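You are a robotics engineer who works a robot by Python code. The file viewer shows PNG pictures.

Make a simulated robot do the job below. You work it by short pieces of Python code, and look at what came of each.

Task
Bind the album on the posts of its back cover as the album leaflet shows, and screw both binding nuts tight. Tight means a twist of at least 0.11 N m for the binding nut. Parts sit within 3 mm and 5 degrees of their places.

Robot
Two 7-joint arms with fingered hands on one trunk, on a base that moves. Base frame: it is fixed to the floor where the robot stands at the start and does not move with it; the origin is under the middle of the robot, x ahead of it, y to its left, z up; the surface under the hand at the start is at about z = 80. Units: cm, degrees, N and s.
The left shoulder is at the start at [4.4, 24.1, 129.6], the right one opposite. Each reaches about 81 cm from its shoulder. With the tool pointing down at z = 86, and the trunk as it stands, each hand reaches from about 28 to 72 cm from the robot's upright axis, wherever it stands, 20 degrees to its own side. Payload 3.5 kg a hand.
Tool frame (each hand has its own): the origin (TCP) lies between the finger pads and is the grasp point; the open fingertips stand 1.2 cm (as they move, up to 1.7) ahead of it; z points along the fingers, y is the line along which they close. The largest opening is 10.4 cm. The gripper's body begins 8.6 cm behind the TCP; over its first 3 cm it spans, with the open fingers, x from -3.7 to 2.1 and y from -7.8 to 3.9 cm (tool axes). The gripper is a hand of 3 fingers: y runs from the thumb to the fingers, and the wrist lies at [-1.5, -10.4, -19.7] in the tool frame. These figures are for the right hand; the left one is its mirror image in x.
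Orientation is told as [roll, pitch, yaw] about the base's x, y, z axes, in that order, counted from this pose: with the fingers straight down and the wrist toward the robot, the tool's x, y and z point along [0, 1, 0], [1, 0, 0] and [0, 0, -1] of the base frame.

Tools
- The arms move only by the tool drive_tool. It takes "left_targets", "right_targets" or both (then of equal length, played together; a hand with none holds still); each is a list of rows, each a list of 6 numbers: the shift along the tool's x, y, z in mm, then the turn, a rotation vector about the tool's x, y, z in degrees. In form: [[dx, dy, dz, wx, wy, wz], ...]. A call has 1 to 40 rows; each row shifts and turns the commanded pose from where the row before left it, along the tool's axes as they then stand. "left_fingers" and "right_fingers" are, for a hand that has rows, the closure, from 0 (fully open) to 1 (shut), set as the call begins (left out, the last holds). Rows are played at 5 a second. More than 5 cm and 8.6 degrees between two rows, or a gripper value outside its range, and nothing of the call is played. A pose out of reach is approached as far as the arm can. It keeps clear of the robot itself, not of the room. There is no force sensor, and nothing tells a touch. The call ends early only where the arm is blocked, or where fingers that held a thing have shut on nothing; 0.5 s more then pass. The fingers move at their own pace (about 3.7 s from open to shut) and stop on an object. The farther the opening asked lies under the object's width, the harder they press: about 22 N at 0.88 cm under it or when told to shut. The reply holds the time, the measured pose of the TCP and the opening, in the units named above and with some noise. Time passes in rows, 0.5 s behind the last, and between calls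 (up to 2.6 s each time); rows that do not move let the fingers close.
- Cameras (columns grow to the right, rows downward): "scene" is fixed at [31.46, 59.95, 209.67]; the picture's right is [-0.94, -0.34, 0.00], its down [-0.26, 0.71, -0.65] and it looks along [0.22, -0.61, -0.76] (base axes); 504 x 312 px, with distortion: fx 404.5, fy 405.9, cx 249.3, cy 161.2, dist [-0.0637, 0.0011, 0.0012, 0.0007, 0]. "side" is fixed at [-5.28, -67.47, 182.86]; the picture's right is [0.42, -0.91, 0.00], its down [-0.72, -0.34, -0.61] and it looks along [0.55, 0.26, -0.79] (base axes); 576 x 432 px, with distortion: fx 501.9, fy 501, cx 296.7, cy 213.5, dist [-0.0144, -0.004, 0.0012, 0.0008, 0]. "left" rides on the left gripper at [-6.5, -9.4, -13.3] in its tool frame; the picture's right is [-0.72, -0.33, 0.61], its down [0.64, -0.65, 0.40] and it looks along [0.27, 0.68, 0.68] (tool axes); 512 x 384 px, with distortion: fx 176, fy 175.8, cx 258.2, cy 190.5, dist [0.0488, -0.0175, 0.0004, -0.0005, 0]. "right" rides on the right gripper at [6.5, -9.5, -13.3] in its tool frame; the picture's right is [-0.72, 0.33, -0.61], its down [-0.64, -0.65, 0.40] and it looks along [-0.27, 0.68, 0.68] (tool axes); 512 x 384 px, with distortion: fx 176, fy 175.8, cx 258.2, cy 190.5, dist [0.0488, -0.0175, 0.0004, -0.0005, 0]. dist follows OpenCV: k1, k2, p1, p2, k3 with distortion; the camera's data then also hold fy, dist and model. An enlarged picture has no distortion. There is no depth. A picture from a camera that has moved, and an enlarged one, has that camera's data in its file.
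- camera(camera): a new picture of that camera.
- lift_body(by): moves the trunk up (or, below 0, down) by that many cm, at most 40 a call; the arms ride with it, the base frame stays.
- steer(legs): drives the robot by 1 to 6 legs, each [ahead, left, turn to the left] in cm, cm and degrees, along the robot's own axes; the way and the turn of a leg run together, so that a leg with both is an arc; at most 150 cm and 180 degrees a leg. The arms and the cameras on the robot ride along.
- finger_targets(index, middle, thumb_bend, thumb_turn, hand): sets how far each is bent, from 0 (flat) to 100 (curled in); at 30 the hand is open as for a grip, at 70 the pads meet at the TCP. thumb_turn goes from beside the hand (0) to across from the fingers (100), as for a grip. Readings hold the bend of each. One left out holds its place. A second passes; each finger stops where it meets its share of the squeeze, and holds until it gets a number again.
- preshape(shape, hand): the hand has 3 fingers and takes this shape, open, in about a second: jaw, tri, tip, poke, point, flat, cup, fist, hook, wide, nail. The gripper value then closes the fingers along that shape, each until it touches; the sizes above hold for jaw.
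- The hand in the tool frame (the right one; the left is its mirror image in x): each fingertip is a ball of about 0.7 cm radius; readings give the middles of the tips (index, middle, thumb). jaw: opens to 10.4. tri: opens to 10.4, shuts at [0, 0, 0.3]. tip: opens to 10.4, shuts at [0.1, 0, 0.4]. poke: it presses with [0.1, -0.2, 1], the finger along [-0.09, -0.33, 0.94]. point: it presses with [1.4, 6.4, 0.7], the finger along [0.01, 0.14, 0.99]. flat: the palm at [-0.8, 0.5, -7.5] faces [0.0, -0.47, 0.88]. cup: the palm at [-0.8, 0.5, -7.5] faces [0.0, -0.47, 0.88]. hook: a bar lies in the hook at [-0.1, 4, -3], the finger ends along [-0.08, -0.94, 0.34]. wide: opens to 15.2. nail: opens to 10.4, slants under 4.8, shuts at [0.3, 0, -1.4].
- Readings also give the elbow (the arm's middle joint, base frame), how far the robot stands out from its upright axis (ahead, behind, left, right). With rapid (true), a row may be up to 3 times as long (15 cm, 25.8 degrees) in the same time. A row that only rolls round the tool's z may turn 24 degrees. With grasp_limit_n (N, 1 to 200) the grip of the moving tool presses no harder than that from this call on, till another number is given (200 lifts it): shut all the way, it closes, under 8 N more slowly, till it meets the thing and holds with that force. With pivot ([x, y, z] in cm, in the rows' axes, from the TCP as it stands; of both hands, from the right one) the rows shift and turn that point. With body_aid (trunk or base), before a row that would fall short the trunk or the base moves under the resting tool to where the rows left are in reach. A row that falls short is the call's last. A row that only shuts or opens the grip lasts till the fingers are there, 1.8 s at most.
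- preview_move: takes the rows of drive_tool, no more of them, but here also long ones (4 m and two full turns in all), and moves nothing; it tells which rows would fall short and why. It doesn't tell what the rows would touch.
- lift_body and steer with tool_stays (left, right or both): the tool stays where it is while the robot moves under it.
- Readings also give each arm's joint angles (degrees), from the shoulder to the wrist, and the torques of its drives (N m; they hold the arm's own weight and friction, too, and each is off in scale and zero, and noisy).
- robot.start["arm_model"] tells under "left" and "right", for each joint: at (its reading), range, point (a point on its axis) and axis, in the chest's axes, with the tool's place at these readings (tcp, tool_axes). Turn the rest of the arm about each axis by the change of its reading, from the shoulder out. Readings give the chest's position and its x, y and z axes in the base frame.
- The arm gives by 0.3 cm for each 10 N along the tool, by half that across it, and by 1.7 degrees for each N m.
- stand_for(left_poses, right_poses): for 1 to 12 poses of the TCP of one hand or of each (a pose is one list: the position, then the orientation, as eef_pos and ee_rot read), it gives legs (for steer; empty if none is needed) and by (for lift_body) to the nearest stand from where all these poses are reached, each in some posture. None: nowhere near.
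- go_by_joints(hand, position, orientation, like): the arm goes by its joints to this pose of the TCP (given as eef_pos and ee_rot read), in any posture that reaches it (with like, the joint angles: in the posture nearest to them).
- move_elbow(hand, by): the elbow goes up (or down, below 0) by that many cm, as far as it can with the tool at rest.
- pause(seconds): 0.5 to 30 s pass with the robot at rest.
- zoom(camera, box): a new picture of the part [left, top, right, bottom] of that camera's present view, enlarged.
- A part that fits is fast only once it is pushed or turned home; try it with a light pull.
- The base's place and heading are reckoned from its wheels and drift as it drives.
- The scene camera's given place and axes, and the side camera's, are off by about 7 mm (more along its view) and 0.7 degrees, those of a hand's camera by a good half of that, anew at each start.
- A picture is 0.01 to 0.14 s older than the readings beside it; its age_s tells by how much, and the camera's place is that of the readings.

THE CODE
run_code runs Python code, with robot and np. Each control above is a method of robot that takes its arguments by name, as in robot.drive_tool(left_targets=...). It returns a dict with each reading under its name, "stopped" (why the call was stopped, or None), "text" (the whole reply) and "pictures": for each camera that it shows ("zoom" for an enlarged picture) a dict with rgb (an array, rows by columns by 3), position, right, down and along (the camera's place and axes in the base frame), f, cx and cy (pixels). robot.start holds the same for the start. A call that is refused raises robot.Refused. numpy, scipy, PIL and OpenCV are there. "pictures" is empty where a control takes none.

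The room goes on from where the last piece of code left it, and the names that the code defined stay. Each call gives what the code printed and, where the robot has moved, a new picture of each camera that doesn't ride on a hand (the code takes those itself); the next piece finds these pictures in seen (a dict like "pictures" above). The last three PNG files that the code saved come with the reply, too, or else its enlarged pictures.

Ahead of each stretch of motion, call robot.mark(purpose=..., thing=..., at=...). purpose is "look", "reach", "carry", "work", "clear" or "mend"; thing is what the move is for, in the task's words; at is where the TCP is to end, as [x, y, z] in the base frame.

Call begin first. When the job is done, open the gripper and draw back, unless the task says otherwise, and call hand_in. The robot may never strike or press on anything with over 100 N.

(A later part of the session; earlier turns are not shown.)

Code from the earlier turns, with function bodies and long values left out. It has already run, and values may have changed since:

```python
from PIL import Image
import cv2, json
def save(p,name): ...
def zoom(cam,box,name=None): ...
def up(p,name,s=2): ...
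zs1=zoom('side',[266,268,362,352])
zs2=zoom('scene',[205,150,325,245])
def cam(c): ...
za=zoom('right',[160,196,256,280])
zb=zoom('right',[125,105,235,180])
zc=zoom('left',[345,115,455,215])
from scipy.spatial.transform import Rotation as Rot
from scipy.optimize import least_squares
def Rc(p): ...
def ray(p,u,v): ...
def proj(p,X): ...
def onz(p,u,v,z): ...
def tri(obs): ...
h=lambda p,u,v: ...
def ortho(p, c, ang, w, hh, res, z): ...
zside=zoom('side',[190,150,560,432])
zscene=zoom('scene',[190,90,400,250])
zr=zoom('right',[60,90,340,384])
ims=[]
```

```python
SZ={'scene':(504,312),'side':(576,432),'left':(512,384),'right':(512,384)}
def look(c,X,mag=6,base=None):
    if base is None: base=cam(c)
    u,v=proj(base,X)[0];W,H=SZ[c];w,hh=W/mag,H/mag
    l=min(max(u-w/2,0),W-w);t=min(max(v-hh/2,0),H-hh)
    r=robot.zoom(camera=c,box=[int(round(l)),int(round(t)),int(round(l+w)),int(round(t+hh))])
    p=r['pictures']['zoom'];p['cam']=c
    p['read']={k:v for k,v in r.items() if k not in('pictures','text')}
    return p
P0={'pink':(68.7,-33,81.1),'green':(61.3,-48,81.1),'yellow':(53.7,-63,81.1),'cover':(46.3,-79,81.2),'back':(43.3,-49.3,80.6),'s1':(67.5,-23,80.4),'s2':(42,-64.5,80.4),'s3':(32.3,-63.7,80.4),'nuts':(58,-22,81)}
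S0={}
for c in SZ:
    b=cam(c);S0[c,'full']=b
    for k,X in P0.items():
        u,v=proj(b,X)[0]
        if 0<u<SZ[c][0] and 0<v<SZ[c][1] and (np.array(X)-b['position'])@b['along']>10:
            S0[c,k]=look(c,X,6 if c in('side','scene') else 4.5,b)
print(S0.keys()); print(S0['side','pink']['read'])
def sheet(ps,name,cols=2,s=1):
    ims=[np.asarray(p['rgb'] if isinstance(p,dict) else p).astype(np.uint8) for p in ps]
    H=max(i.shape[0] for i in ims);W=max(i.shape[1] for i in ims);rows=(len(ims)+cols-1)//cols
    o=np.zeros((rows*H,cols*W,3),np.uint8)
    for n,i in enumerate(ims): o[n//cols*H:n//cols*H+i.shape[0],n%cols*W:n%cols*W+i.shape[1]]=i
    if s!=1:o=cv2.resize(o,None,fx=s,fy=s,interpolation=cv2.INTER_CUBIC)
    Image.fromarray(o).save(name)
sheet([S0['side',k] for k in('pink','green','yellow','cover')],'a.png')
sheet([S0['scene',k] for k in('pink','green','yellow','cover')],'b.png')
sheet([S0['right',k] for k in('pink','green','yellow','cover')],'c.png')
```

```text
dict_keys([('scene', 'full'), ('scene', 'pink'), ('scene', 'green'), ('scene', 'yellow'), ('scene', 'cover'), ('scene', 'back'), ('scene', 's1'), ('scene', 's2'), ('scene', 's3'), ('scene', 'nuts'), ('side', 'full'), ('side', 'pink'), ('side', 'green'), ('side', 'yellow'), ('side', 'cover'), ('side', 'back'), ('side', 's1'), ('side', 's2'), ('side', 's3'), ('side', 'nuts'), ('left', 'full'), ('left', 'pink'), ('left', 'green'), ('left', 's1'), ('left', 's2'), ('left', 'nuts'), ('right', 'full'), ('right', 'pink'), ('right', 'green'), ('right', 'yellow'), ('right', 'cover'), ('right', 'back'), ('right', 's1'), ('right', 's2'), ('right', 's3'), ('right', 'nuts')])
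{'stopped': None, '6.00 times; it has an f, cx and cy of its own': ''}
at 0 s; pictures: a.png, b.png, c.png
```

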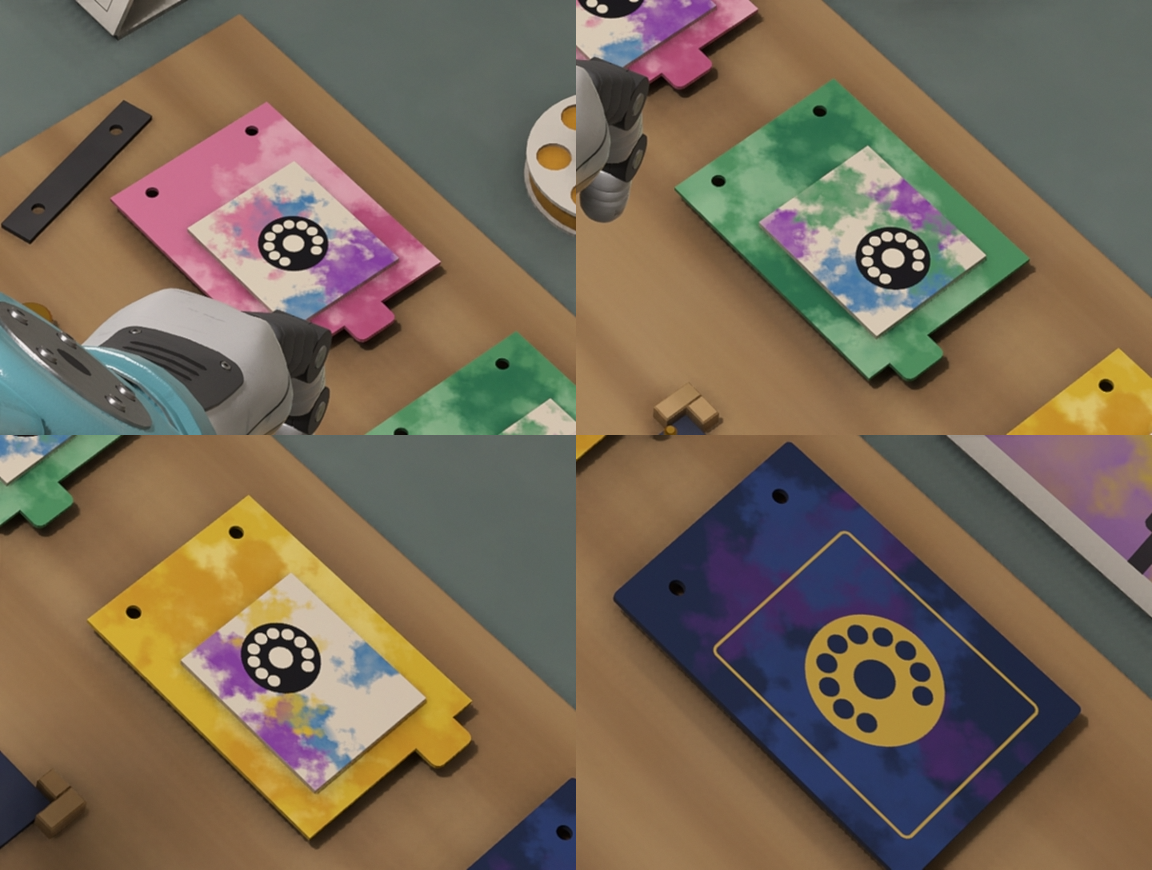

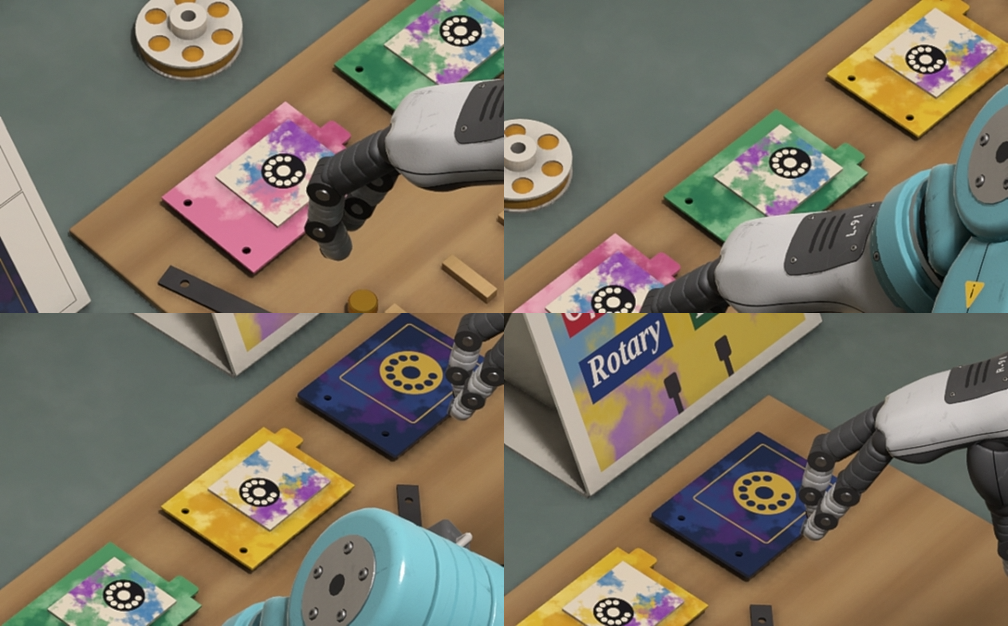

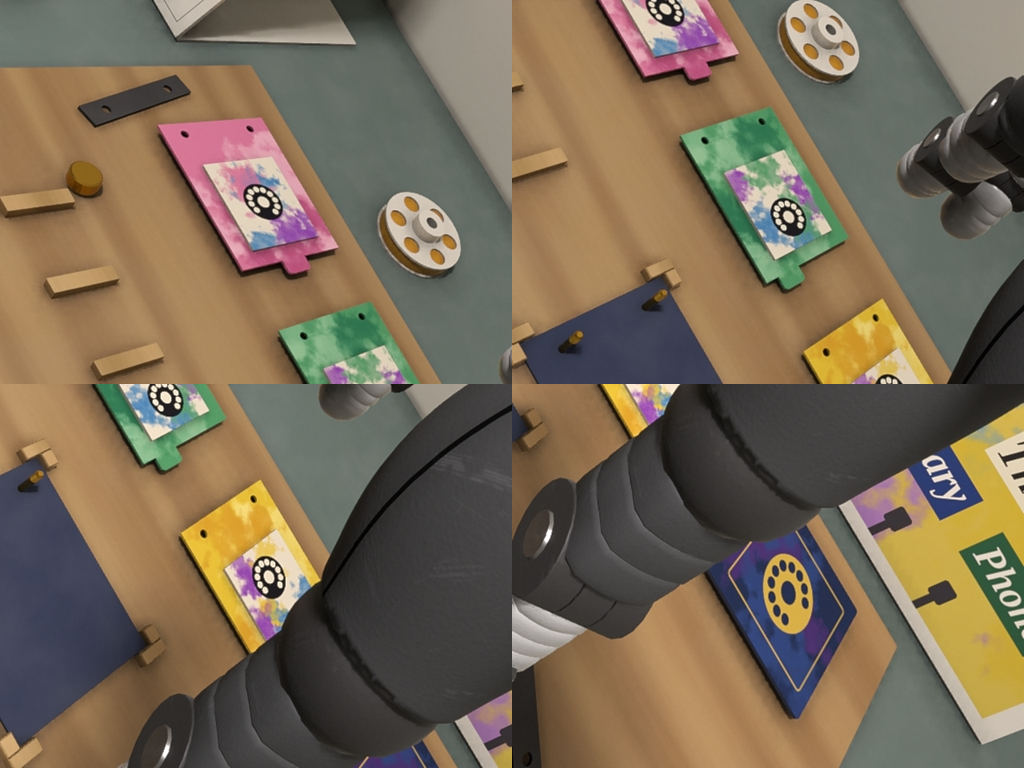

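```python
OB=[]  # (name, camkey, pic, u, v)
def add(c,p,d,off=(0,0),s=1):
    for n,(u,v) in d.items(): OB.append((n,c,p,(u+.5)/s-.5-off[0],(v+.5)/s-.5-off[1]))
add('side',S0['side','pink'],{'pink_hn':(152,192.5),'pink_hf':(251.5,131),'pink_nl':(110.5,196.5),'pink_fl':(267,102),'pink_fr':(441,261),'s1_hn':(38,208),'s1_hf':(116,129),'board_fl':(240,14.5),'pink_dial':(293,243)})
add('side',S0['side','green'],{'green_hn':(718.5,181),'green_hf':(819.5,111),'green_nl':(674.5,188),'green_fl':(834,79),'green_fr':(1030,259),'green_nr':(869,378),'green_dial':(893,258)},(576,0))
add('side',S0['side','yellow'],{'yellow_hn':(133.5,611.5),'yellow_hf':(236,532),'yellow_nl':(87.5,620),'yellow_fl':(249,495),'yellow_fr':(471,700),'yellow_nr':(309,837),'yellow_dial':(281,657)},(0,435))
add('side',S0['side','cover'],{'cover_hn':(676.5,587.5),'cover_hf':(780,496),'cover_dial':(875,679.5)},(576,435))
add('side',zs1,{'post_n':(313,271),'post_f':(512,128)},s=2)
add('scene',S0['scene','pink'],{'pink_hn':(246.5,250),'pink_hf':(188,202.5),'pink_nl':(254,272),'pink_fl':(162.5,199),'pink_fr':(285,101),'s1_hf':(185,284),'board_fl':(69,232),'pink_dial':(283,171)})
add('scene',S0['scene','green'],{'green_hf':(690,200),'green_fl':(665,197),'green_fr':(775,109),'green_dial':(790,163)},(504,0))
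add('scene',S0['scene','yellow'],{'yellow_hn':(244,550),'yellow_hf':(185,511),'yellow_nl':(252,569),'yellow_fl':(161,508),'yellow_fr':(263,427),'yellow_nr':(354,485),'yellow_dial':(259,492)},(0,313))
add('scene',S0['scene','cover'],{'cover_hn':(738,554),'cover_hf':(681,518),'cover_dial':(763.5,493),'board_fr':(769,395)},(504,313))
add('right',zb,{'pink_hn':(622,281),'pink_hf':(759,270),'pink_nl':(567,263),'pink_fl':(783,247),'pink_fr':(944,518),'pink_nr':(743,567),'s1_hn':(458,228),'s1_hf':(587,185),'board_fl':(763,138),'pink_dial':(788,423),'nut1':(157,198),'nut2':(416,366)},s=2)
add('right',S0['right','green'],{'green_hn':(705,140),'green_hf':(761,122),'green_nl':(681.5,135.5),'green_fl':(769.5,107.5),'green_fr':(846,241),'green_nr':(766,285),'green_dial':(788,217)},(512,0))
add('right',za,{'yellow_hn':(860,257),'yellow_hf':(962,186),'yellow_nl':(814,257),'yellow_fl':(976,148),'yellow_nr':(958,501),'yellow_dial':(993,346),'post_n':(351,219),'post_f':(525,134)},s=2)
add('right',S0['right','cover'],{'cover_dial':(788,593),'board_fr':(897,647)},(512,384))
add('left',zc,{'pink_hn':(380,344),'pink_hf':(333,234),'pink_nl':(367,386),'pink_fl':(296,215),'pink_fr':(663,72),'pink_nr':(779,255),'s1_hn':(329,467),'s1_hf':(247,369),'board_fl':(138,238),'pink_dial':(554,212),'nut1':(377,671),'nut2':(545,506),'green_hn':(995,137),'green_hf':(902,20),'green_nl':(985,189)},s=2)
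add('scene',zs2,{'nut1':(441,469),'nut2':(460,362),'s1_hn':(346,381)},s=2)
names=sorted({o[0] for o in OB}); cams=['side','scene','left','right']
def corr(p,d):
    q=dict(p);R=Rc(p);R2=R@Rot.from_rotvec(np.radians(d[3:])).as_matrix()
    q['position']=np.array(p['position'])+R@d[:3];q['right'],q['down'],q['along']=R2.T;return q
X0=np.array([tri([(p,u,v) for n,c,p,u,v in OB if n==m])[0] for m in names])
def res(x):
    d=x[:24].reshape(4,6);X=x[24:].reshape(-1,3);r=[]
    for n,c,p,u,v in OB: r+=list((proj(corr(p,d[cams.index(c)]),X[names.index(n)])[0]-(u,v))/.6)
    for i in range(4):
        s=1 if i<2 else .55
        r+=list(d[i,:3]/(.6*s))+list(d[i,3:]/(.5*s))
    zz=[X[i,2] for i,n in enumerate(names) if n.split('_')[0] in('pink','green','yellow') and 'dial' not in n]
    r+=list((np.array(zz)-np.mean(zz))/.05)
    return np.array(r)
sol=least_squares(res,np.r_[np.zeros(24),X0.ravel()],loss='soft_l1')
D0=dict(zip(cams,sol.x[:24].reshape(4,6)));PT=dict(zip(names,sol.x[24:].reshape(-1,3)))
print(D0,np.sqrt(np.mean(sol.fun**2)))
for n in names: print(n,PT[n])
for k in('pink','green','yellow'):
    g=lambda a,b:np.linalg.norm(PT[k+'_'+a]-PT[k+'_'+b])
    d=PT[k+'_hf']-PT[k+'_hn']
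    print(k,g('hn','hf'),g('nl','fl'),g('nr','fr'),g('nl','nr'),g('fl','fr'),np.degrees(np.arctan2(d[1],d[0])))
```

```text
{'side': array([-0.087, -0.121,  0.413,  0.105,  0.028, -0.092]), 'scene': array([-0.041,  0.248, -0.151,  0.848,  0.008,  0.399]), 'left': array([-0.109, -0.179, -0.283,  0.136,  0.122, -0.298]), 'right': array([-0.1  ,  0.166,  0.13 ,  0.084, -0.287,  0.198])} 4.360388869600566
board_fl [ 78.999 -25.646  80.985]
board_fr [ 47.59  -91.729  81.286]
cover_dial [ 45.377 -79.17   82.306]
cover_hf [ 50.712 -74.301  82.304]
cover_hn [ 45.738 -71.933  82.272]
green_dial [ 59.392 -49.84   82.491]
green_fl [ 66.774 -44.263  82.184]
green_fr [ 61.877 -54.731  82.168]
green_hf [ 64.982 -44.376  82.234]
green_hn [ 60.028 -42.018  82.229]
green_nl [ 58.945 -40.548  82.224]
green_nr [ 54.019 -51.011  82.208]
nut1 [ 57.183 -18.471  82.447]
nut2 [ 58.523 -25.804  82.426]
pink_dial [ 66.898 -33.985  82.491]
pink_fl [ 73.815 -29.462  82.183]
pink_fr [ 68.883 -39.962  82.208]
pink_hf [ 72.014 -29.581  82.21 ]
pink_hn [ 67.016 -27.207  82.217]
pink_nl [ 65.978 -25.741  82.228]
pink_nr [ 60.965 -36.194  82.2  ]
post_f [ 47.622 -45.441  84.186]
post_n [ 42.624 -43.054  84.232]
s1_hf [ 70.051 -23.881  81.529]
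s1_hn [ 64.611 -22.885  81.558]
yellow_dial [ 53.007 -62.755  82.535]
yellow_fl [ 59.43  -59.308  82.195]
yellow_fr [ 54.496 -69.72   82.215]
yellow_hf [ 57.633 -59.411  82.224]
yellow_hn [ 52.635 -57.055  82.253]
yellow_nl [ 51.587 -55.6    82.198]
yellow_nr [ 46.685 -66.01   82.202]
pink 5.533433880122562 8.675500170909396 8.769090346950756 11.592689619811962 11.599787781886683 -25.413628841560467
green 5.487273266556827 8.665891125296298 8.694247761188421 11.565020839592314 11.557512407882465 -25.450355016897543
yellow 5.525944797994104 8.675402405603851 8.646751851015834 11.506507212018935 11.521476174373657 -25.237632227242035
at 0 s; pictures: none, as the robot has not moved
```

```python
r=sol.fun[:2*len(OB)].reshape(-1,2)*.6
for o,e in zip(OB,r):
    if np.abs(e).max()>1: print(o[0],o[1],e)
print(sol.fun[2*len(OB):])
print(np.median(np.abs(r)))
```

```text
pink_nl side [0.08  1.313]
pink_fl scene [-0.32  -1.394]
green_hf scene [-0.282  1.255]
green_fr scene [1.6  0.47]
yellow_fl scene [-0.018 -1.312]
board_fl right [-1.634  0.162]
green_nl right [-1.56   0.376]
green_fr right [ 2.372 -2.988]
green_nr right [ 0.383 -1.974]
yellow_nr right [19.647 34.507]
[-0.144 -0.201  0.688  0.21   0.056 -0.184 -0.068  0.414 -0.251  1.697  0.017  0.797 -0.33  -0.543 -0.857  0.493  0.445 -1.083 -0.304  0.504  0.394
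  0.306 -1.044  0.718 -0.512 -0.832  0.476  0.383  0.279 -0.037 -0.547 -0.04  -0.002  0.142  0.363 -0.208 -0.306  0.098  0.272  0.87  -0.239 -0.161]
0.16392681365513795
at 0 s; pictures: none, as the robot has not moved
```

```python
OB=[o for o in OB if (o[0],o[1]) not in(('yellow_nr','right'),('green_fr','right'))]
sol=least_squares(res,sol.x,loss='soft_l1')
D0=dict(zip(cams,sol.x[:24].reshape(4,6)));PT=dict(zip(names,sol.x[24:].reshape(-1,3)))
print(D0,np.sqrt(np.mean(sol.fun**2)))
for n in ('post_n','post_f','yellow_hn','yellow_hf','s1_hn','board_fl','board_fr','nut1','cover_hn'): print(n,PT[n])
def grid(im,res,step=1):
    im=im.copy();H,W=im.shape[:2];o=im.copy()
    for k in range(-40,41):
        u=int(round(W/2+k*res*step));v=int(round(H/2+k*res*step))
        col=(255,0,0) if k==0 else (255,255,255)
        cv2.line(o,(u,0),(u,H),col,1);cv2.line(o,(0,v),(W,v),col,1)
    return cv2.addWeighted(im,.7,o,.3,0)
cs=lambda k:corr(S0['side',k],D0['side'])
zt=PT['yellow_hn'][2]
sheet([grid(ortho(cs('cover'),(45.7,-78.3),-25.4,16,12,36,zt+.06),36),grid(ortho(cs('back'),(42.6,-49.4),-25.4,16,12,36,zt-.6),36),grid(ortho(cs('s2'),(41.5,-64),-25.4,16,12,36,zt-.68),36),grid(ortho(cs('s3'),(32,-63.5),-25.4,16,12,36,zt-.68),36)],'a.png')
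sheet([S0['side','s2'],S0['side','s3'],S0['left','nuts'],S0['right','nuts']],'b.png')
```

```text
{'side': array([-0.189, -0.14 ,  0.395,  0.112,  0.079, -0.109]), 'scene': array([ 0.012,  0.116, -0.197,  0.808, -0.021,  0.399]), 'left': array([-0.1  , -0.194, -0.276,  0.146,  0.098, -0.304]), 'right': array([-0.127,  0.169,  0.171,  0.115, -0.259,  0.221])} 0.6533453136480659
post_n [ 42.655 -43.042  84.236]
post_f [ 47.657 -45.429  84.184]
yellow_hn [ 52.669 -57.048  82.259]
yellow_hf [ 57.67  -59.406  82.231]
s1_hn [ 64.641 -22.886  81.573]
board_fl [ 79.038 -25.645  80.998]
board_fr [ 47.635 -91.722  81.262]
nut1 [ 57.218 -18.476  82.456]
cover_hn [ 45.774 -71.933  82.269]
at 0 s; pictures: a.png, b.png
```

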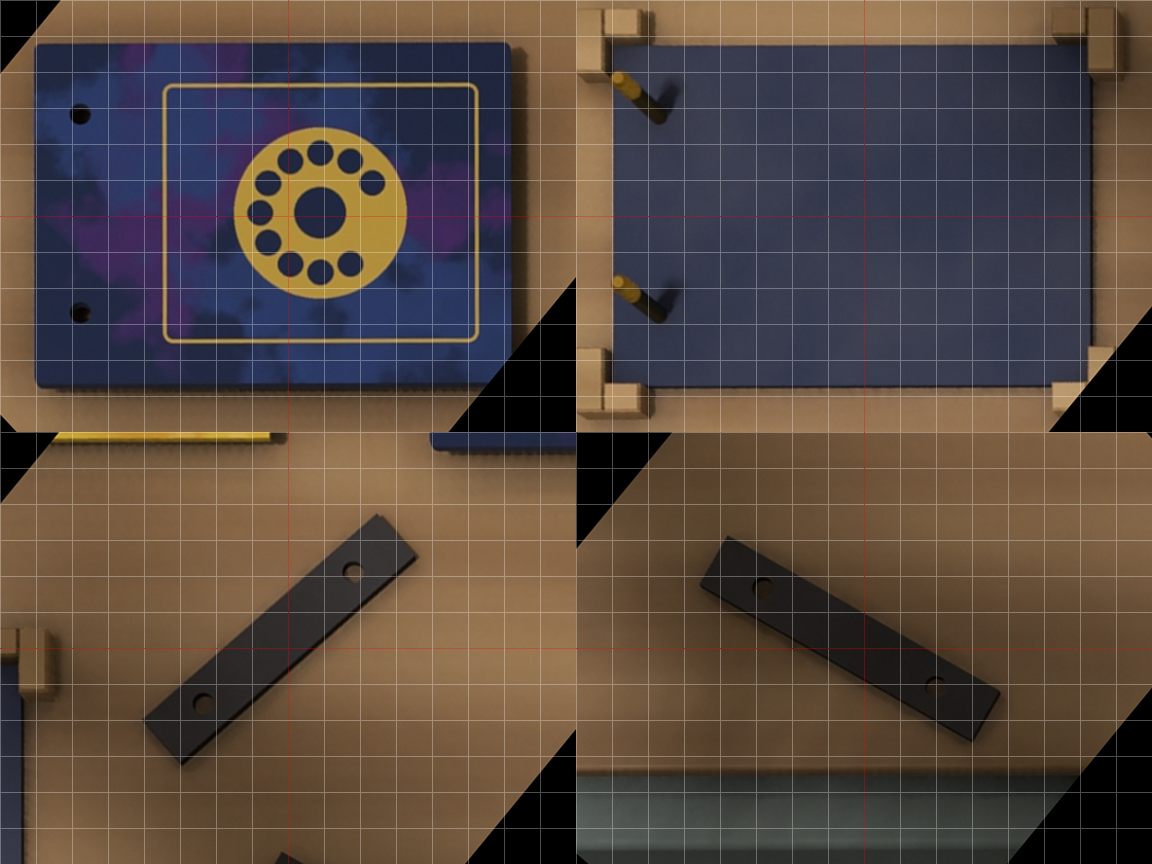

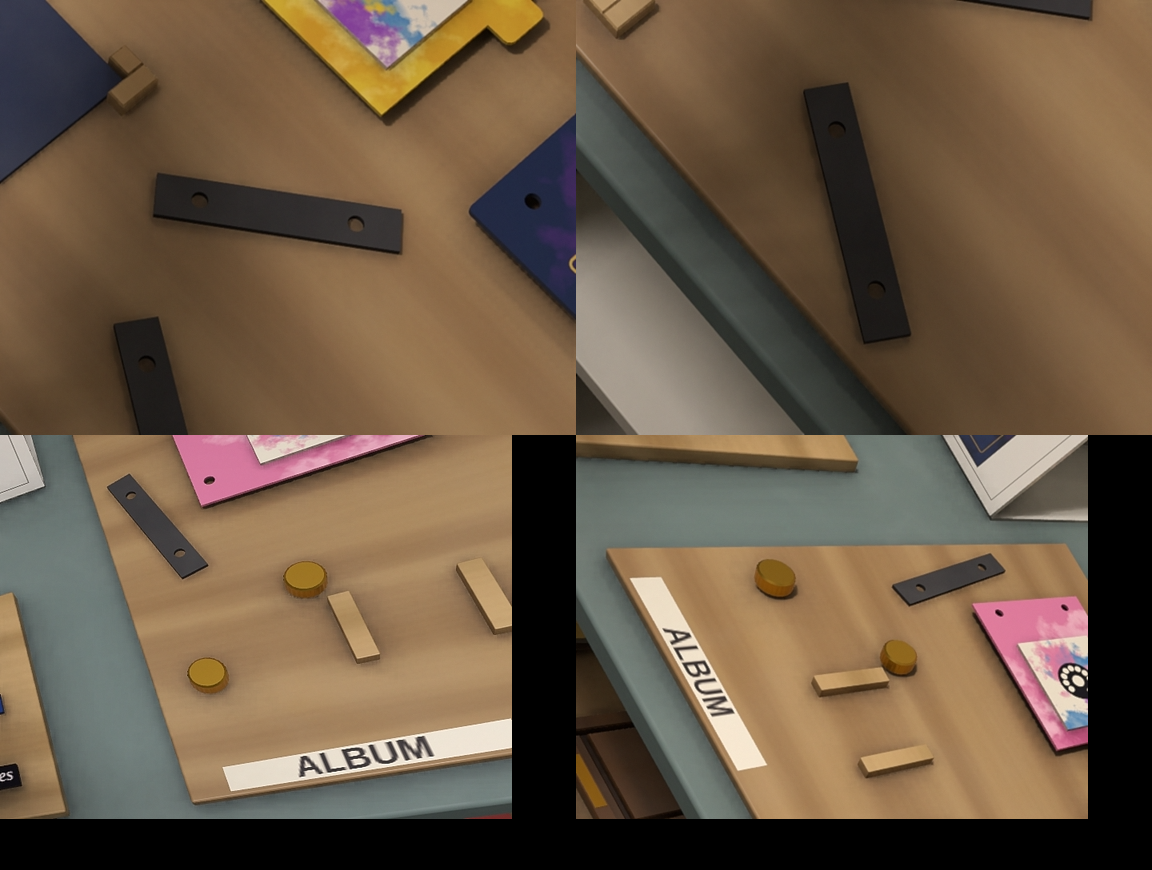

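```python
AM=robot.start['arm_model']
R0=np.array([[0,1,0],[1,0,0],[0,0,-1.]]).T
def Rtool(rpy): return Rot.from_euler('xyz',rpy,degrees=True).as_matrix()@R0
def rpy_of(R): return Rot.from_matrix(R@R0.T).as_euler('xyz',degrees=True)
def rod(a,t):
    K=np.array([[0,-a[2],a[1]],[a[2],0,-a[0]],[-a[1],a[0],0]]);return np.eye(3)+np.sin(t)*K+(1-np.cos(t))*K@K
def fk(hand,q):
    m=AM[hand];R=np.eye(3);t=np.zeros(3);ps=[];axs=[]
    for i in range(7):
        a=np.array(m['axis'][i]);a=a/np.linalg.norm(a);p=np.array(m['point'][i])
        ps.append(R@p+t);axs.append(R@a)
        Ri=rod(a,np.radians(q[i]-m['at'][i]));t=R@(p-Ri@p)+t;R=R@Ri
    return R@np.array(m['tcp'])+t,R@np.array(m['tool_axes']).T,np.array(ps),np.array(axs)
st=robot.start
Cp=np.array(st['chest position']);CR=np.array(st['chest axes']).T
for hd in('left','right'):
    p,R,ps,ax=fk(hd,st[hd+'_joint angles']);print(Cp+CR@p,rpy_of(CR@R),Cp+CR@ps[3])
BY=-25.4;BO=(PT['post_n']+PT['post_f'])/2*[1,1,0]
def Rz(a): return Rot.from_euler('z',a,degrees=True).as_matrix()
def tob(X): return (np.array(X)-BO)@Rz(BY)
def fromb(X): return np.array(X)@Rz(BY).T+BO
cp=cs('s2');zs=zt-.68
PT['s2_hn']=onz(cp,199.5,199,zs);PT['s2_hf']=onz(cp,356,224,zs)
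cp=cs('s3');PT['s3_hf']=onz(cp,836-576,128.5,zs);PT['s3_hn']=onz(cp,876-576,289,zs)
for k in('pink','green','yellow','cover','s1','s2','s3'):
    a,b=tob(PT[k+'_hn']),tob(PT[k+'_hf']);d=b-a
    print(k,(a+b)/2,np.degrees(np.arctan2(d[1],d[0])),np.linalg.norm(d))
print(tob(PT['nut1']),tob(PT['nut2']),'robot',tob([0,0,0]),'side',tob([-5.28,-67.47,182.86]),'scene',tob([31.46,59.95,209.67]))
sf=corr(S0['side','full'],D0['side'])
for n,uv,z in[('leaf2 bl',(451,301),80.7),('leaf2 br',(566,403),80.7),('edge',(105,130),80.7),('edge2',(360,432),80.7),('leaf1 br',(268,171),80.7),('reel',(351,193),82)]: print(n,tob(onz(sf,*uv,z)))
rf=corr(S0['right','full'],D0['right']);lf=corr(S0['left','full'],D0['left'])
for z in(10,20,30): print('base',[np.round(np.linalg.norm(onz(sf,*uv,z)[:2]),1) for uv in[(100,377),(150,392),(175,425)]],[np.round(np.linalg.norm(onz(lf,*uv,z)[:2]),1) for uv in[(410,380),(450,349),(505,360)]],np.linalg.norm(onz(rf,9,283,z)[:2]))
```

```text
[ 47.066  -3.132 121.069] [ 0.003 -0.009 -0.016] [ 34.425  22.45  126.671]
[ 33.501 -45.581 111.776] [ 0.022 -0.017  0.047] [  5.513 -43.061 152.928]
pink [15.239 24.774 82.228] 0.0002926284555945875 5.535682156492595
green [15.255  8.398 82.244] -0.0528344919787389 5.4898501771731425
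yellow [15.047 -8.344 82.245] 0.15443047440883975 5.528585717691114
cover [ 15.196 -24.758  82.284] -0.06723723816089994 5.514795607446574
s1 [11.116 28.362 81.559] 15.040556676043256 5.533108667595747
s2 [  5.475 -19.15   81.579] -49.166156457379 5.55111498477842
s3 [ -3.306 -22.609  81.579] 60.41842162190602 5.551792102922513
[-0.154 28.444 82.456] [ 4.199 22.396 82.437] robot [-59.765  20.591   0.   ] side [-35.595 -42.622 182.86 ] scene [-57.061  88.24  209.67 ]
leaf2 bl [ 25.711 -23.197  80.7  ]
leaf2 br [ 25.777 -52.696  80.7  ]
edge [-9.259 78.314 80.7  ]
edge2 [ -9.74  -30.417  80.7  ]
leaf1 br [17.939 34.683 80.7  ]
reel [29.294 13.744 82.   ]
base [np.float64(29.6), np.float64(24.6), np.float64(22.6)] [np.float64(23.0), np.float64(21.4), np.float64(21.9)] 21.002031238349613
base [np.float64(25.1), np.float64(23.0), np.float64(23.4)] [np.float64(23.0), np.float64(22.8), np.float64(22.5)] 22.895197238731438
base [np.float64(21.0), np.float64(22.1), np.float64(24.7)] [np.float64(23.3), np.float64(24.2), np.float64(23.3)] 24.882028131390424
at 0 s; pictures: none, as the robot has not moved
```

```python
def ik(hand,p,R,q0,it=60,center=.0):
    m=AM[hand];lo,hi=np.array(m['range']).T;q=np.array(q0,float);mid=(lo+hi)/2;half=(hi-lo)/2
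    for k in range(it):
        pp,RR,ps,ax=fk(hand,q)
        e=np.r_[(p-pp)/30,Rot.from_matrix(R@RR.T).as_rotvec()]
        J=np.r_[np.cross(ax,pp-ps).T/30,ax.T]
        n=np.linalg.norm(e)
        if n>.3:e=e*.3/n
        Jp=J.T@np.linalg.inv(J@J.T+1e-3*np.eye(6))
        g=-((q-mid)/half)**7*center*(k<it-8)
        q=np.clip(q+np.degrees(Jp@e+(np.eye(7)-Jp@J)@g),lo,hi)
        if n<1e-3 and center==0:break
    return q,n,np.min(np.minimum(q-lo,hi-q))
def tochest(X,yaw,stand,dz):
    u,v,hd=stand;Rb=Rz(hd);c=np.array([u,v,0])+Rb@np.array([2.0,0,129.6+dz]);Rr=Rb@CR
    return Rr.T@(np.array(X)-c),Rr.T@Rtool([0,0,yaw])
import time
def sweep(hand,X,stand,dz,step=15):
    q0=st[hand+'_joint angles'] if hand=='right' else [30,60,0,90,0,0,0]
    best=None
    for s in (q0,[30,60,-40,90,50,0,70],[30,60,40,90,-50,0,-70],st[hand+'_joint angles']):
        q,n,mg=ik(hand,*tochest(X,0,stand,dz),s,80,.5)
        if best is None or (n<.01,mg)>(best[1]<.01,best[2]):best=(q,n,mg)
    out={0:best}
    for sg in(1,-1):
        q=best[0]
        for a in range(step,200,step):
            q,n,mg=ik(hand,*tochest(X,sg*a,stand,dz),q,30,.5)
            if n>.01:break
            out[sg*a]=(q,n,mg)
    return out
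t=time.time()
o=sweep('right',(0,0,84),(-40,5,0),0)
for a in sorted(o):print(a,o[a][0].round(),round(o[a][2]))
o=sweep('left',(0,0,84),(-40,5,0),0)
for a in sorted(o):print(a,o[a][0].round(),round(o[a][2]))
print(time.time()-t)
```

```text
-90 [  26.  -21.  -33.   64.  -36. -115.  120.] 0
-75 [  20.  -18.  -36.   73.  -40. -110.  105.] 5
-60 [  16.  -14.  -39.   81.  -41. -104.   92.] 9
-45 [ 13.  -9. -41.  89. -38. -98.  80.] 14
-30 [ 12.  -3. -44.  95. -32. -92.  70.] 20
-15 [ 15.   6. -50. 100. -21. -87.  64.] 28
0 [ 20.  15. -56. 104.  -9. -80.  58.] 35
15 [ 23.  21. -58. 106.   1. -71.  48.] 38
30 [ 28.  26. -61. 105.  13. -62.  35.] 39
45 [ 34.  30. -65. 103.  27. -54.  20.] 41
60 [ 40.  32. -70.  99.  44. -48.   1.] 45
75 [ 46.  32. -74.  93.  63. -46. -23.] 51
90 [ 49.  29. -74.  86.  78. -51. -46.] 52
105 [ 51.  25. -73.  78.  87. -60. -66.] 48
120 [ 53.  20. -73.  70.  91. -70. -83.] 43
135 [ 57.  15. -77.  61.  96. -78. -98.] 37
150 [  61.    9.  -83.   52.   99.  -84. -112.] 31
165 [  64.    2.  -89.   43.  100.  -90. -126.] 25
180 [  66.   -4.  -94.   36.   99.  -95. -140.] 19
195 [  67.   -9.  -98.   32.   95.  -98. -153.] 14
-150 [  63.  -18.  -80.   16.   96.  -85. -122.] 5
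-135 [ 59.  -4. -78.  42.  94. -76. -98.] 19
-120 [ 56.   3. -76.  56.  90. -67. -80.] 26
-105 [ 54.   9. -78.  67.  84. -57. -60.] 32
-90 [ 54.  14. -81.  76.  74. -48. -37.] 37
-75 [ 52.  16. -83.  84.  57. -44. -10.] 39
-60 [ 49.  17. -82.  89.  38. -47.  16.] 40
-45 [ 46.  16. -81.  92.  23. -55.  37.] 39
-30 [ 44.  13. -82.  93.  12. -64.  55.] 36
-15 [ 43.   9. -82.  92.   6. -74.  70.] 32
0 [ 43.   5. -83.  89.   2. -84.  83.] 28
15 [ 38.  -1. -78.  83.  -3. -93.  90.] 22
30 [  36.   -8.  -73.   76.   -9. -100.   98.] 15
45 [  36.  -14.  -70.   66.   -9. -105.  109.] 9
60 [  43.  -18.  -75.   55.    4. -108.  126.] 5
0.5105788707733154
at 0 s; pictures: none, as the robot has not moved
```

```python
tasks={'pink':((15.2,20,82.3),0),'green':((15.2,3.7,82.3),0),'yellow':((15,-13,82.3),0),'cover':((15.2,-30,82.3),0),'place':((0,-4.7,83),0),'s1':((11.1,28.4,81),105),'s2':((5.5,-19.2,81),45),'s3':((-3.3,-22.6,81),-30),'s3b':((-3.3,-22.6,81),150),'sp':((0,0,83),90),'n1':((0,28.4,82),90),'n2':((4.2,22.4,82),90),'scrA':((2.75,0,84),150),'scrB':((-2.75,0,84),-45)}
print(list(tasks))
for stand in[(-40,10,0),(-40,15,0),(-40,20,0),(-40,25,0),(-44,20,0),(-44,15,25),(-44,10,25)]:
  for dz in(0,-10):
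    row=[]
    for k,(X,y) in tasks.items():
        o=sweep('right',X,stand,dz)
        row.append('%d/%d'%(o[y][2],o[y][0][3]) if y in o and o[y][1]<.01 else '--')
    print(stand,dz,row)
```

```text
['pink', 'green', 'yellow', 'cover', 'place', 's1', 's2', 's3', 's3b', 'sp', 'n1', 'n2', 'scrA', 'scrB']
(-40, 10, 0) 0 ['--', '32/66', '56/77', '62/64', '33/110', '--', '61/82', '31/112', '27/61', '57/86', '7/39', '14/40', '27/44', '16/101']
(-40, 10, 0) -10 ['10/50', '39/83', '51/92', '62/81', '18/125', '--', '45/98', '14/129', '23/80', '42/101', '15/63', '23/63', '25/64', '7/115']
(-40, 15, 0) 0 ['13/41', '39/71', '63/75', '37/55', '31/112', '--', '67/76', '33/110', '25/54', '55/86', '19/56', '25/53', '26/48', '20/107']
(-40, 15, 0) -10 ['21/64', '42/88', '52/91', '69/74', '16/127', '--', '50/93', '17/126', '21/74', '42/101', '25/75', '32/73', '24/68', '10/122']
(-40, 20, 0) 0 ['23/55', '46/75', '68/72', '39/41', '31/112', '--', '57/68', '38/105', '26/43', '51/85', '29/66', '34/62', '25/50', '23/112']
(-40, 20, 0) -10 ['29/74', '45/91', '54/89', '40/64', '15/128', '--', '47/86', '21/122', '18/66', '43/100', '34/84', '40/80', '23/69', '13/126']
(-40, 25, 0) 0 ['31/64', '54/76', '65/67', '--', '33/110', '--', '55/57', '43/100', '15/17', '47/82', '38/74', '42/68', '24/49', '27/114']
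(-40, 25, 0) -10 ['37/81', '50/92', '59/84', '44/50', '17/126', '19/31', '56/76', '27/116', '15/55', '43/97', '42/90', '47/85', '21/68', '14/129']
(-44, 20, 0) 0 ['15/34', '42/61', '56/58', '--', '39/104', '--', '53/55', '44/99', '--', '53/74', '23/52', '26/44', '9/11', '24/104']
(-44, 20, 0) -10 ['25/60', '50/78', '66/77', '40/48', '24/119', '--', '61/75', '28/115', '15/50', '43/89', '30/72', '35/66', '18/50', '14/119']
(-44, 15, 25) 0 ['43/71', '53/90', '54/89', '64/66', '22/121', '--', '43/84', '26/114', '26/68', '44/99', '51/80', '57/78', '31/73', '21/120']
(-44, 15, 25) -10 ['31/88', '38/105', '39/104', '49/83', '5/138', '42/52', '43/100', '11/132', '26/85', '29/114', '47/96', '49/94', '27/88', '3/135']
(-44, 10, 25) 0 ['33/61', '49/86', '52/91', '68/75', '22/121', '--', '52/91', '25/118', '31/75', '43/100', '42/70', '50/71', '33/72', '18/115']
(-44, 10, 25) -10 ['31/79', '37/102', '36/107', '51/91', '5/138', '31/35', '36/107', '7/136', '29/92', '28/115', '47/87', '53/88', '29/87', '9/130']
at 0 s; pictures: none, as the robot has not moved
```

```python
tl={'s1':((11.1,28.4,81),-75),'sp':((0,0,83),-90),'wait':((0,40,98),-75)}
for stand in[(-41,12,0),(-41,15,0),(-41,18,0),(-41,12,10),(-42,15,10),(-41,8,10),(-42,8,15)]:
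  for dz in(0,-6):
    row=[]
    for hd,T in(('right',tasks),('left',tl)):
      for k,(X,y) in T.items():
        if hd=='right' and k in('s1','s3b','green','yellow','s2','n2'):continue
        o=sweep(hd,X,stand,dz)
        row.append(k+' '+('%d/%d'%(o[y][2],o[y][0][3]) if y in o and o[y][1]<.01 else '--'))
    o=sweep('left',(2.75,0,84),stand,dz);ok=[a for a in o if o[a][2]>8]
    print(stand,dz,row,(min(ok),max(ok)) if ok else None)
def path_rows(p0,Ra,wps,step=4.0,astep=7.5):
    rows=[];p=np.array(p0,float);R=Ra
    for (p1,R1) in wps:
        p1=np.array(p1,float);rv=Rot.from_matrix(R.T@R1).as_rotvec()
        n=max(1,int(np.ceil(max(np.linalg.norm(p1-p)/step,np.degrees(np.linalg.norm(rv))/astep))));d=(p1-p)/n
        for i in range(n):
            rows.append(list(R.T@d*10)+list(np.degrees(rv/n)));R=R@Rot.from_rotvec(rv/n).as_matrix()
        p=p1
    return rows
def emu(X,yaw,stand,dz):
    u,v,hd=stand;return Rz(-hd)@(np.array(X)-[u,v,dz])+[.39,-.1,0],Rtool([0,0,yaw-hd])
stand=(-41,12,10);dz=0
for k,(X,y) in tasks.items():
    rows=path_rows(st['right_eef_pos'],Rtool(st['right_ee_rot']),[emu((5,-8,90),0,stand,dz),emu(np.array(X)+[0,0,6],y,stand,dz),emu(X,y,stand,dz)],100,100)
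    print(k,robot.preview_move(right_targets=rows)['text'])
```

```text
(-41, 12, 0) 0 ['pink --', 'cover 55/57', 'place 34/109', 's3 33/110', 'sp 59/84', 'n1 10/42', 'scrA 26/40', 'scrB 18/102', 's1 47/49', 'sp 22/58', 'wait 40/103'] (-105, 0)
(-41, 12, 0) -6 ['pink 10/43', 'cover 68/70', 'place 24/119', 's3 23/120', 'sp 49/94', 'n1 16/58', 'scrA 25/55', 'scrB 12/111', 's1 55/64', 'sp 25/70', 'wait 36/107'] (-120, 15)
(-41, 15, 0) 0 ['pink 10/34', 'cover 37/51', 'place 33/110', 's3 34/108', 'sp 54/84', 'n1 18/52', 'scrA 25/43', 'scrB 20/105', 's1 45/50', 'sp 15/50', 'wait 37/106'] (-90, -15)
(-41, 15, 0) -6 ['pink 17/53', 'cover 37/64', 'place 23/120', 's3 24/119', 'sp 49/94', 'n1 22/65', 'scrA 24/57', 'scrB 14/115', 's1 52/64', 'sp 20/63', 'wait 33/110'] (-105, 0)
(-41, 18, 0) 0 ['pink 18/45', 'cover 39/42', 'place 33/110', 's3 37/106', 'sp 52/83', 'n1 24/59', 'scrA 25/44', 'scrB 22/108', 's1 42/49', 'sp 7/39', 'wait 35/108'] (-75, -30)
(-41, 18, 0) -6 ['pink 23/60', 'cover 38/58', 'place 23/120', 's3 27/116', 'sp 47/93', 'n1 28/72', 'scrA 24/58', 'scrB 16/118', 's1 48/64', 'sp 13/55', 'wait 31/112'] (-90, -30)
(-41, 12, 10) 0 ['pink 21/49', 'cover 67/69', 'place 26/117', 's3 28/115', 'sp 49/94', 'n1 26/61', 'scrA 30/61', 'scrB 18/110', 's1 --', 'sp 5/38', 'wait 50/93'] (-60, -30)
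(-41, 12, 10) -6 ['pink 26/63', 'cover 63/80', 'place 16/127', 's3 17/126', 'sp 39/104', 'n1 30/73', 'scrA 29/73', 'scrB 13/119', 's1 35/43', 'sp 11/54', 'wait 45/96'] (-75, -15)
(-42, 15, 10) 0 ['pink 26/54', 'cover 58/60', 'place 27/116', 's3 31/112', 'sp 51/92', 'n1 32/65', 'scrA 29/59', 'scrB 20/112', 's1 --', 'sp --', 'wait 50/93'] None
(-42, 15, 10) -6 ['pink 30/67', 'cover 70/73', 'place 17/126', 's3 20/123', 'sp 42/101', 'n1 35/77', 'scrA 27/70', 'scrB 15/121', 's1 29/36', 'sp 2/40', 'wait 47/96'] None
(-41, 8, 10) 0 ['pink 10/31', 'cover 68/75', 'place 28/115', 's3 26/117', 'sp 50/93', 'n1 17/49', 'scrA 31/58', 'scrB 15/105', 's1 --', 'sp 14/50', 'wait 46/88'] (-90, 0)
(-41, 8, 10) -6 ['pink 18/51', 'cover 57/86', 'place 18/125', 's3 15/128', 'sp 40/103', 'n1 22/63', 'scrA 29/70', 'scrB 10/114', 's1 38/41', 'sp 19/63', 'wait 42/92'] (-90, 0)
(-42, 8, 15) 0 ['pink 19/41', 'cover 66/77', 'place 26/117', 's3 25/118', 'sp 47/96', 'n1 24/55', 'scrA 32/63', 'scrB 16/107', 's1 --', 'sp 2/31', 'wait 43/79'] (-60, -30)
(-42, 8, 15) -6 ['pink 24/57', 'cover 56/87', 'place 16/127', 's3 14/129', 'sp 37/106', 'n1 29/68', 'scrA 30/74', 'scrB 11/117', 's1 --', 'sp 10/50', 'wait 39/83'] (-75, -15)
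pink every row is in reach
right fingertips at the last pose, as now bent (base frame): [[63.0, -2.4, 82.1], [62.8, -4.1, 82.0], [51.3, -1.0, 82.2]]
green every row is in reach
right fingertips at the last pose, as now bent (base frame): [[60.1, -18.5, 82.1], [59.9, -20.2, 82.0], [48.5, -17.0, 82.2]]
yellow every row is in reach
right fingertips at the last pose, as now bent (base frame): [[57.0, -34.9, 82.1], [56.8, -36.6, 82.0], [45.4, -33.5, 82.2]]
cover every row is in reach
right fingertips at the last pose, as now bent (base frame): [[54.2, -51.7, 82.1], [54.0, -53.4, 82.0], [42.6, -50.2, 82.2]]
place every row is in reach
right fingertips at the last pose, as now bent (base frame): [[43.7, -24.1, 82.8], [43.5, -25.8, 82.7], [32.1, -22.7, 82.9]]
s1 right hand would fall short: row 3, 4 (row 3: the arm is stretched; short by 2.3 cm and 6.0 degrees; the last pose is in reach with the trunk moved by -10.0 cm; with body_aid the robot looks for a place from which the rows are in reach)
right fingertips at the last pose, as now bent (base frame): [[53.5, 12.7, 80.8], [55.2, 12.9, 80.7], [55.1, 1.1, 80.9]]
s2 every row is in reach
right fingertips at the last pose, as now bent (base frame): [[45.2, -35.1, 80.8], [46.2, -36.5, 80.7], [35.9, -42.3, 80.9]]
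s3 every row is in reach
right fingertips at the last pose, as now bent (base frame): [[36.3, -44.0, 80.8], [35.3, -45.4, 80.7], [27.0, -36.9, 80.9]]
s3b every row is in reach
right fingertips at the last pose, as now bent (base frame): [[26.7, -37.5, 80.8], [27.7, -36.1, 80.7], [36.0, -44.5, 80.9]]
sp every row is in reach
right fingertips at the last pose, as now bent (base frame): [[39.1, -13.2, 82.8], [40.8, -13.4, 82.7], [37.7, -24.9, 82.9]]
n1 every row is in reach
right fingertips at the last pose, as now bent (base frame): [[44.1, 14.7, 81.8], [45.8, 14.5, 81.7], [42.6, 3.1, 81.9]]
n2 every row is in reach
right fingertips at the last pose, as now bent (base frame): [[47.2, 8.1, 81.8], [48.9, 7.9, 81.7], [45.7, -3.6, 81.9]]
scrA every row is in reach
right fingertips at the last pose, as now bent (base frame): [[36.6, -16.3, 83.8], [37.6, -14.9, 83.7], [45.9, -23.3, 83.9]]
scrB every row is in reach
right fingertips at the last pose, as now bent (base frame): [[39.8, -23.0, 83.8], [38.5, -24.1, 83.7], [32.6, -13.7, 83.9]]
at 0 s; pictures: scene, side
```

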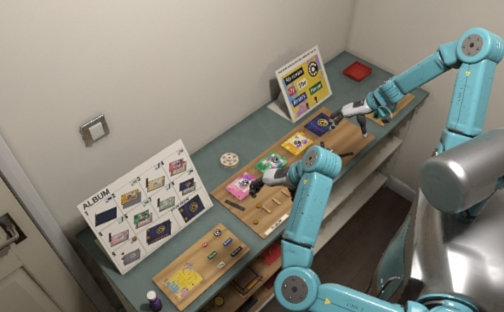

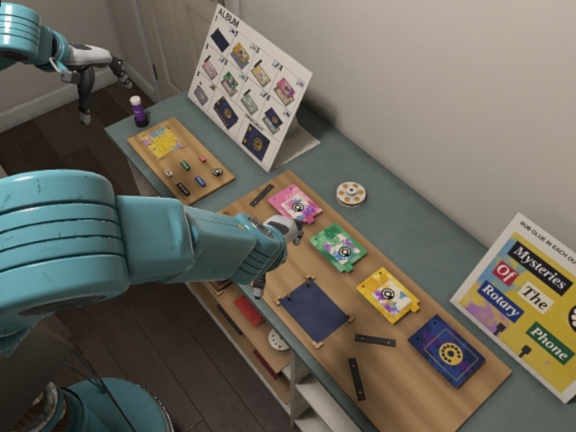

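```python
stand=(-41,15,0);dz=-7;bad=0
for k,(X,y) in tasks.items():
    if k=='s1':continue
    rows=path_rows(st['right_eef_pos'],Rtool(st['right_ee_rot']),[emu((5,-8,90),0,stand,dz),emu(np.array(X)+[0,0,6],y,stand,dz),emu(X,y,stand,dz)],100,100)
    t=robot.preview_move(right_targets=rows)['text'].split('\n')[0];print(k,t);bad+='every row' not in t
rows=path_rows(st['left_eef_pos'],Rtool(st['left_ee_rot']),[emu(X,y,stand,dz) for X,y in[((0,40,98),-75),((11.1,28.4,86),-75),((11.1,28.4,80),-75),((11.1,28.4,86),-75),((0,0,86),-90),((0,0,81),-90)]],100,100)
t=robot.preview_move(left_targets=rows)['text'];print(t);bad+='every row' not in t
if not bad:
    tgt=fromb([-41,15,0]);d=tgt-[.39,-.1,0];th=BY-.1
    al=Rz(-th/2-.1)@d/np.sinc(np.radians(th/2)/np.pi)
    robot.mark(purpose='reach',thing='yellow page',at=list(fromb([-7.6,-30.6,111.8])))
    r=robot.steer(legs=[[float(al[0]),float(al[1]),float(th)]]);print(r['text'],tgt)
```

```text
pink right hand would fall short: row 2, 3 (row 2: joint 1, 2 at its end (1 is at the shoulder); short by 25.6 cm and 0.0 degrees; another posture of the arm reaches the last pose; with body_aid the robot looks for a place from which the rows are in reach)
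green right hand would fall short: row 2, 3 (row 2: joint 1, 2 at its end (1 is at the shoulder); short by 11.6 cm and 0.0 degrees; another posture of the arm reaches the last pose; with body_aid the robot looks for a place from which the rows are in reach)
yellow right hand would fall short: row 2, 3 (row 2: joint 1, 2 at its end (1 is at the shoulder); short by 0.7 cm and 0.0 degrees; another posture of the arm reaches the last pose; with body_aid the robot looks for a place from which the rows are in reach)
cover right hand would fall short: row 3 (row 3: joint 1, 2 at its end (1 is at the shoulder); short by 4.9 cm and 0.0 degrees; another posture of the arm reaches the last pose; with body_aid the robot looks for a place from which the rows are in reach)
place right hand would fall short: row 3 (row 3: joint 1, 2 at its end (1 is at the shoulder); short by 5.0 cm and 0.0 degrees; another posture of the arm reaches the last pose; with body_aid the robot looks for a place from which the rows are in reach)
s2 right hand would fall short: row 3 (row 3: joint 1 at its end (1 is at the shoulder); short by 2.4 cm and 0.0 degrees; another posture of the arm reaches the last pose; with body_aid the robot looks for a place from which the rows are in reach)
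s3 right hand would fall short: row 3 (row 3: joint 1, 2 at its end (1 is at the shoulder); short by 0.5 cm and 0.0 degrees; another posture of the arm reaches the last pose; with body_aid the robot looks for a place from which the rows are in reach)
s3b right hand would fall short: row 3, 4 (row 3: joint 1, 2 at its end (1 is at the shoulder); short by 1.1 cm and 8.0 degrees; another posture of the arm reaches the last pose; with body_aid the robot looks for a place from which the rows are in reach)
sp right hand would fall short: row 3 (row 3: joint 1, 2 at its end (1 is at the shoulder); short by 5.7 cm and 0.0 degrees; another posture of the arm reaches the last pose; with body_aid the robot looks for a place from which the rows are in reach)
n1 right hand would fall short: row 2, 3 (row 2: joint 1, 2 at its end (1 is at the shoulder); short by 29.2 cm and 70.0 degrees; another posture of the arm reaches the last pose; with body_aid the robot looks for a place from which the rows are in reach)
n2 right hand would fall short: row 2, 3 (row 2: joint 1, 2 at its end (1 is at the shoulder); short by 23.1 cm and 67.0 degrees; another posture of the arm reaches the last pose; with body_aid the robot looks for a place from which the rows are in reach)
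scrA right hand would fall short: row 3, 4 (row 3: joint 1, 2 at its end (1 is at the shoulder); short by 3.1 cm and 56.0 degrees; another posture of the arm reaches the last pose; with body_aid the robot looks for a place from which the rows are in reach)
scrB right hand would fall short: row 2, 3 (row 2: joint 1, 2 at its end (1 is at the shoulder); short by 7.5 cm and 30.0 degrees; another posture of the arm reaches the last pose; with body_aid the robot looks for a place from which the rows are in reach)
every row is in reach
left fingertips at the last pose, as now bent (base frame): [[40.8, -21.0, 87.8], [42.5, -21.1, 87.7], [41.3, -9.3, 87.9]]
at 0 s; pictures: scene, side
```

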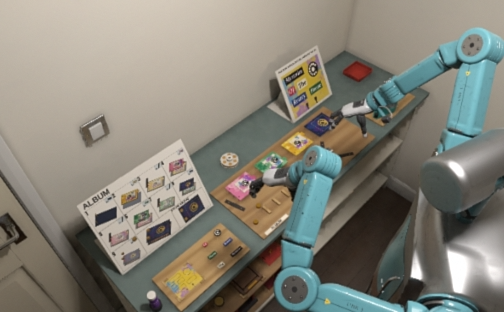

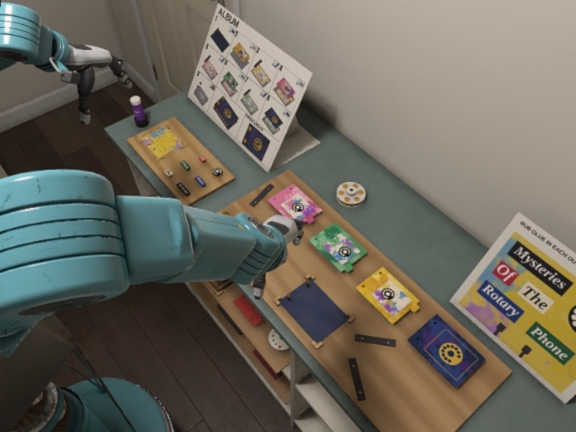

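```python
tgt=fromb([-41,15,0]);d=tgt-[.39,-.1,0];th=BY-.1
al=Rz(-th/2-.1)@d/np.sinc(np.radians(th/2)/np.pi)
robot.mark(purpose='reach',thing='yellow page',at=[float(x) for x in fromb([-7.6,-30.6,111.8])])
r=robot.steer(legs=[[float(al[0]),float(al[1]),float(th)]]);print(r['text'],tgt)
r=robot.camera(camera='right');print(r['text'],r.keys())
sheet([cam('left'),cam('right')],'a.png')
```

```text
clock: 2.2
left_eef_pos: [54.84, -36.33, 121.26]
left_ee_rot: [0.0, 0.0, -26.1]
left_finger_gap: 10.38
left_shape: jaw
left_bend: [30.0, 30.0, 30.0, 97.0]
left_fingertips: [[-0.64, 5.75, 0.3], [1.11, 5.9, 0.36], [-0.02, -5.91, 0.24]]
left_joint angles: [85.7, 1.4, -59.3, 96.7, 42.9, -115.2, 71.2]
left_joint torques: [13.63, -0.1, 5.25, 1.58, -0.21, 0.26, -0.01]
left_elbow: [54.49, -7.73, 126.75]
right_eef_pos: [23.9, -68.55, 111.99]
right_ee_rot: [0.1, 0.0, -26.1]
right_finger_gap: 10.37
right_shape: jaw
right_bend: [30.0, 30.0, 30.0, 97.0]
right_fingertips: [[0.62, 5.81, 0.33], [-1.12, 5.85, 0.31], [-0.08, -5.93, 0.16]]
right_joint angles: [5.9, 144.5, -43.9, 129.8, 54.6, 3.8, 71.4]
right_joint torques: [4.68, 8.49, 2.22, -2.34, 0.13, 0.23, 0.04]
right_elbow: [-0.19, -54.0, 153.0]
trunk travel left (down, up): [-39.2, 36.2]
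robot x, y, heading: [14.1, -12.65, -26.2]
stands out: [54.7, 24.0, 30.6, 52.3]
chest position: [16.07, -13.65, 129.78]
chest axes: [[0.8951, -0.4409, -0.0657], [0.4418, 0.8971, -0.0003], [0.0591, -0.0287, 0.9978]] [ 14.553 -13.099   0.   ]
taken dict_keys(['stopped', 'text', 'taken', 'pictures'])
at 2 s; pictures: scene, side, a.png
```

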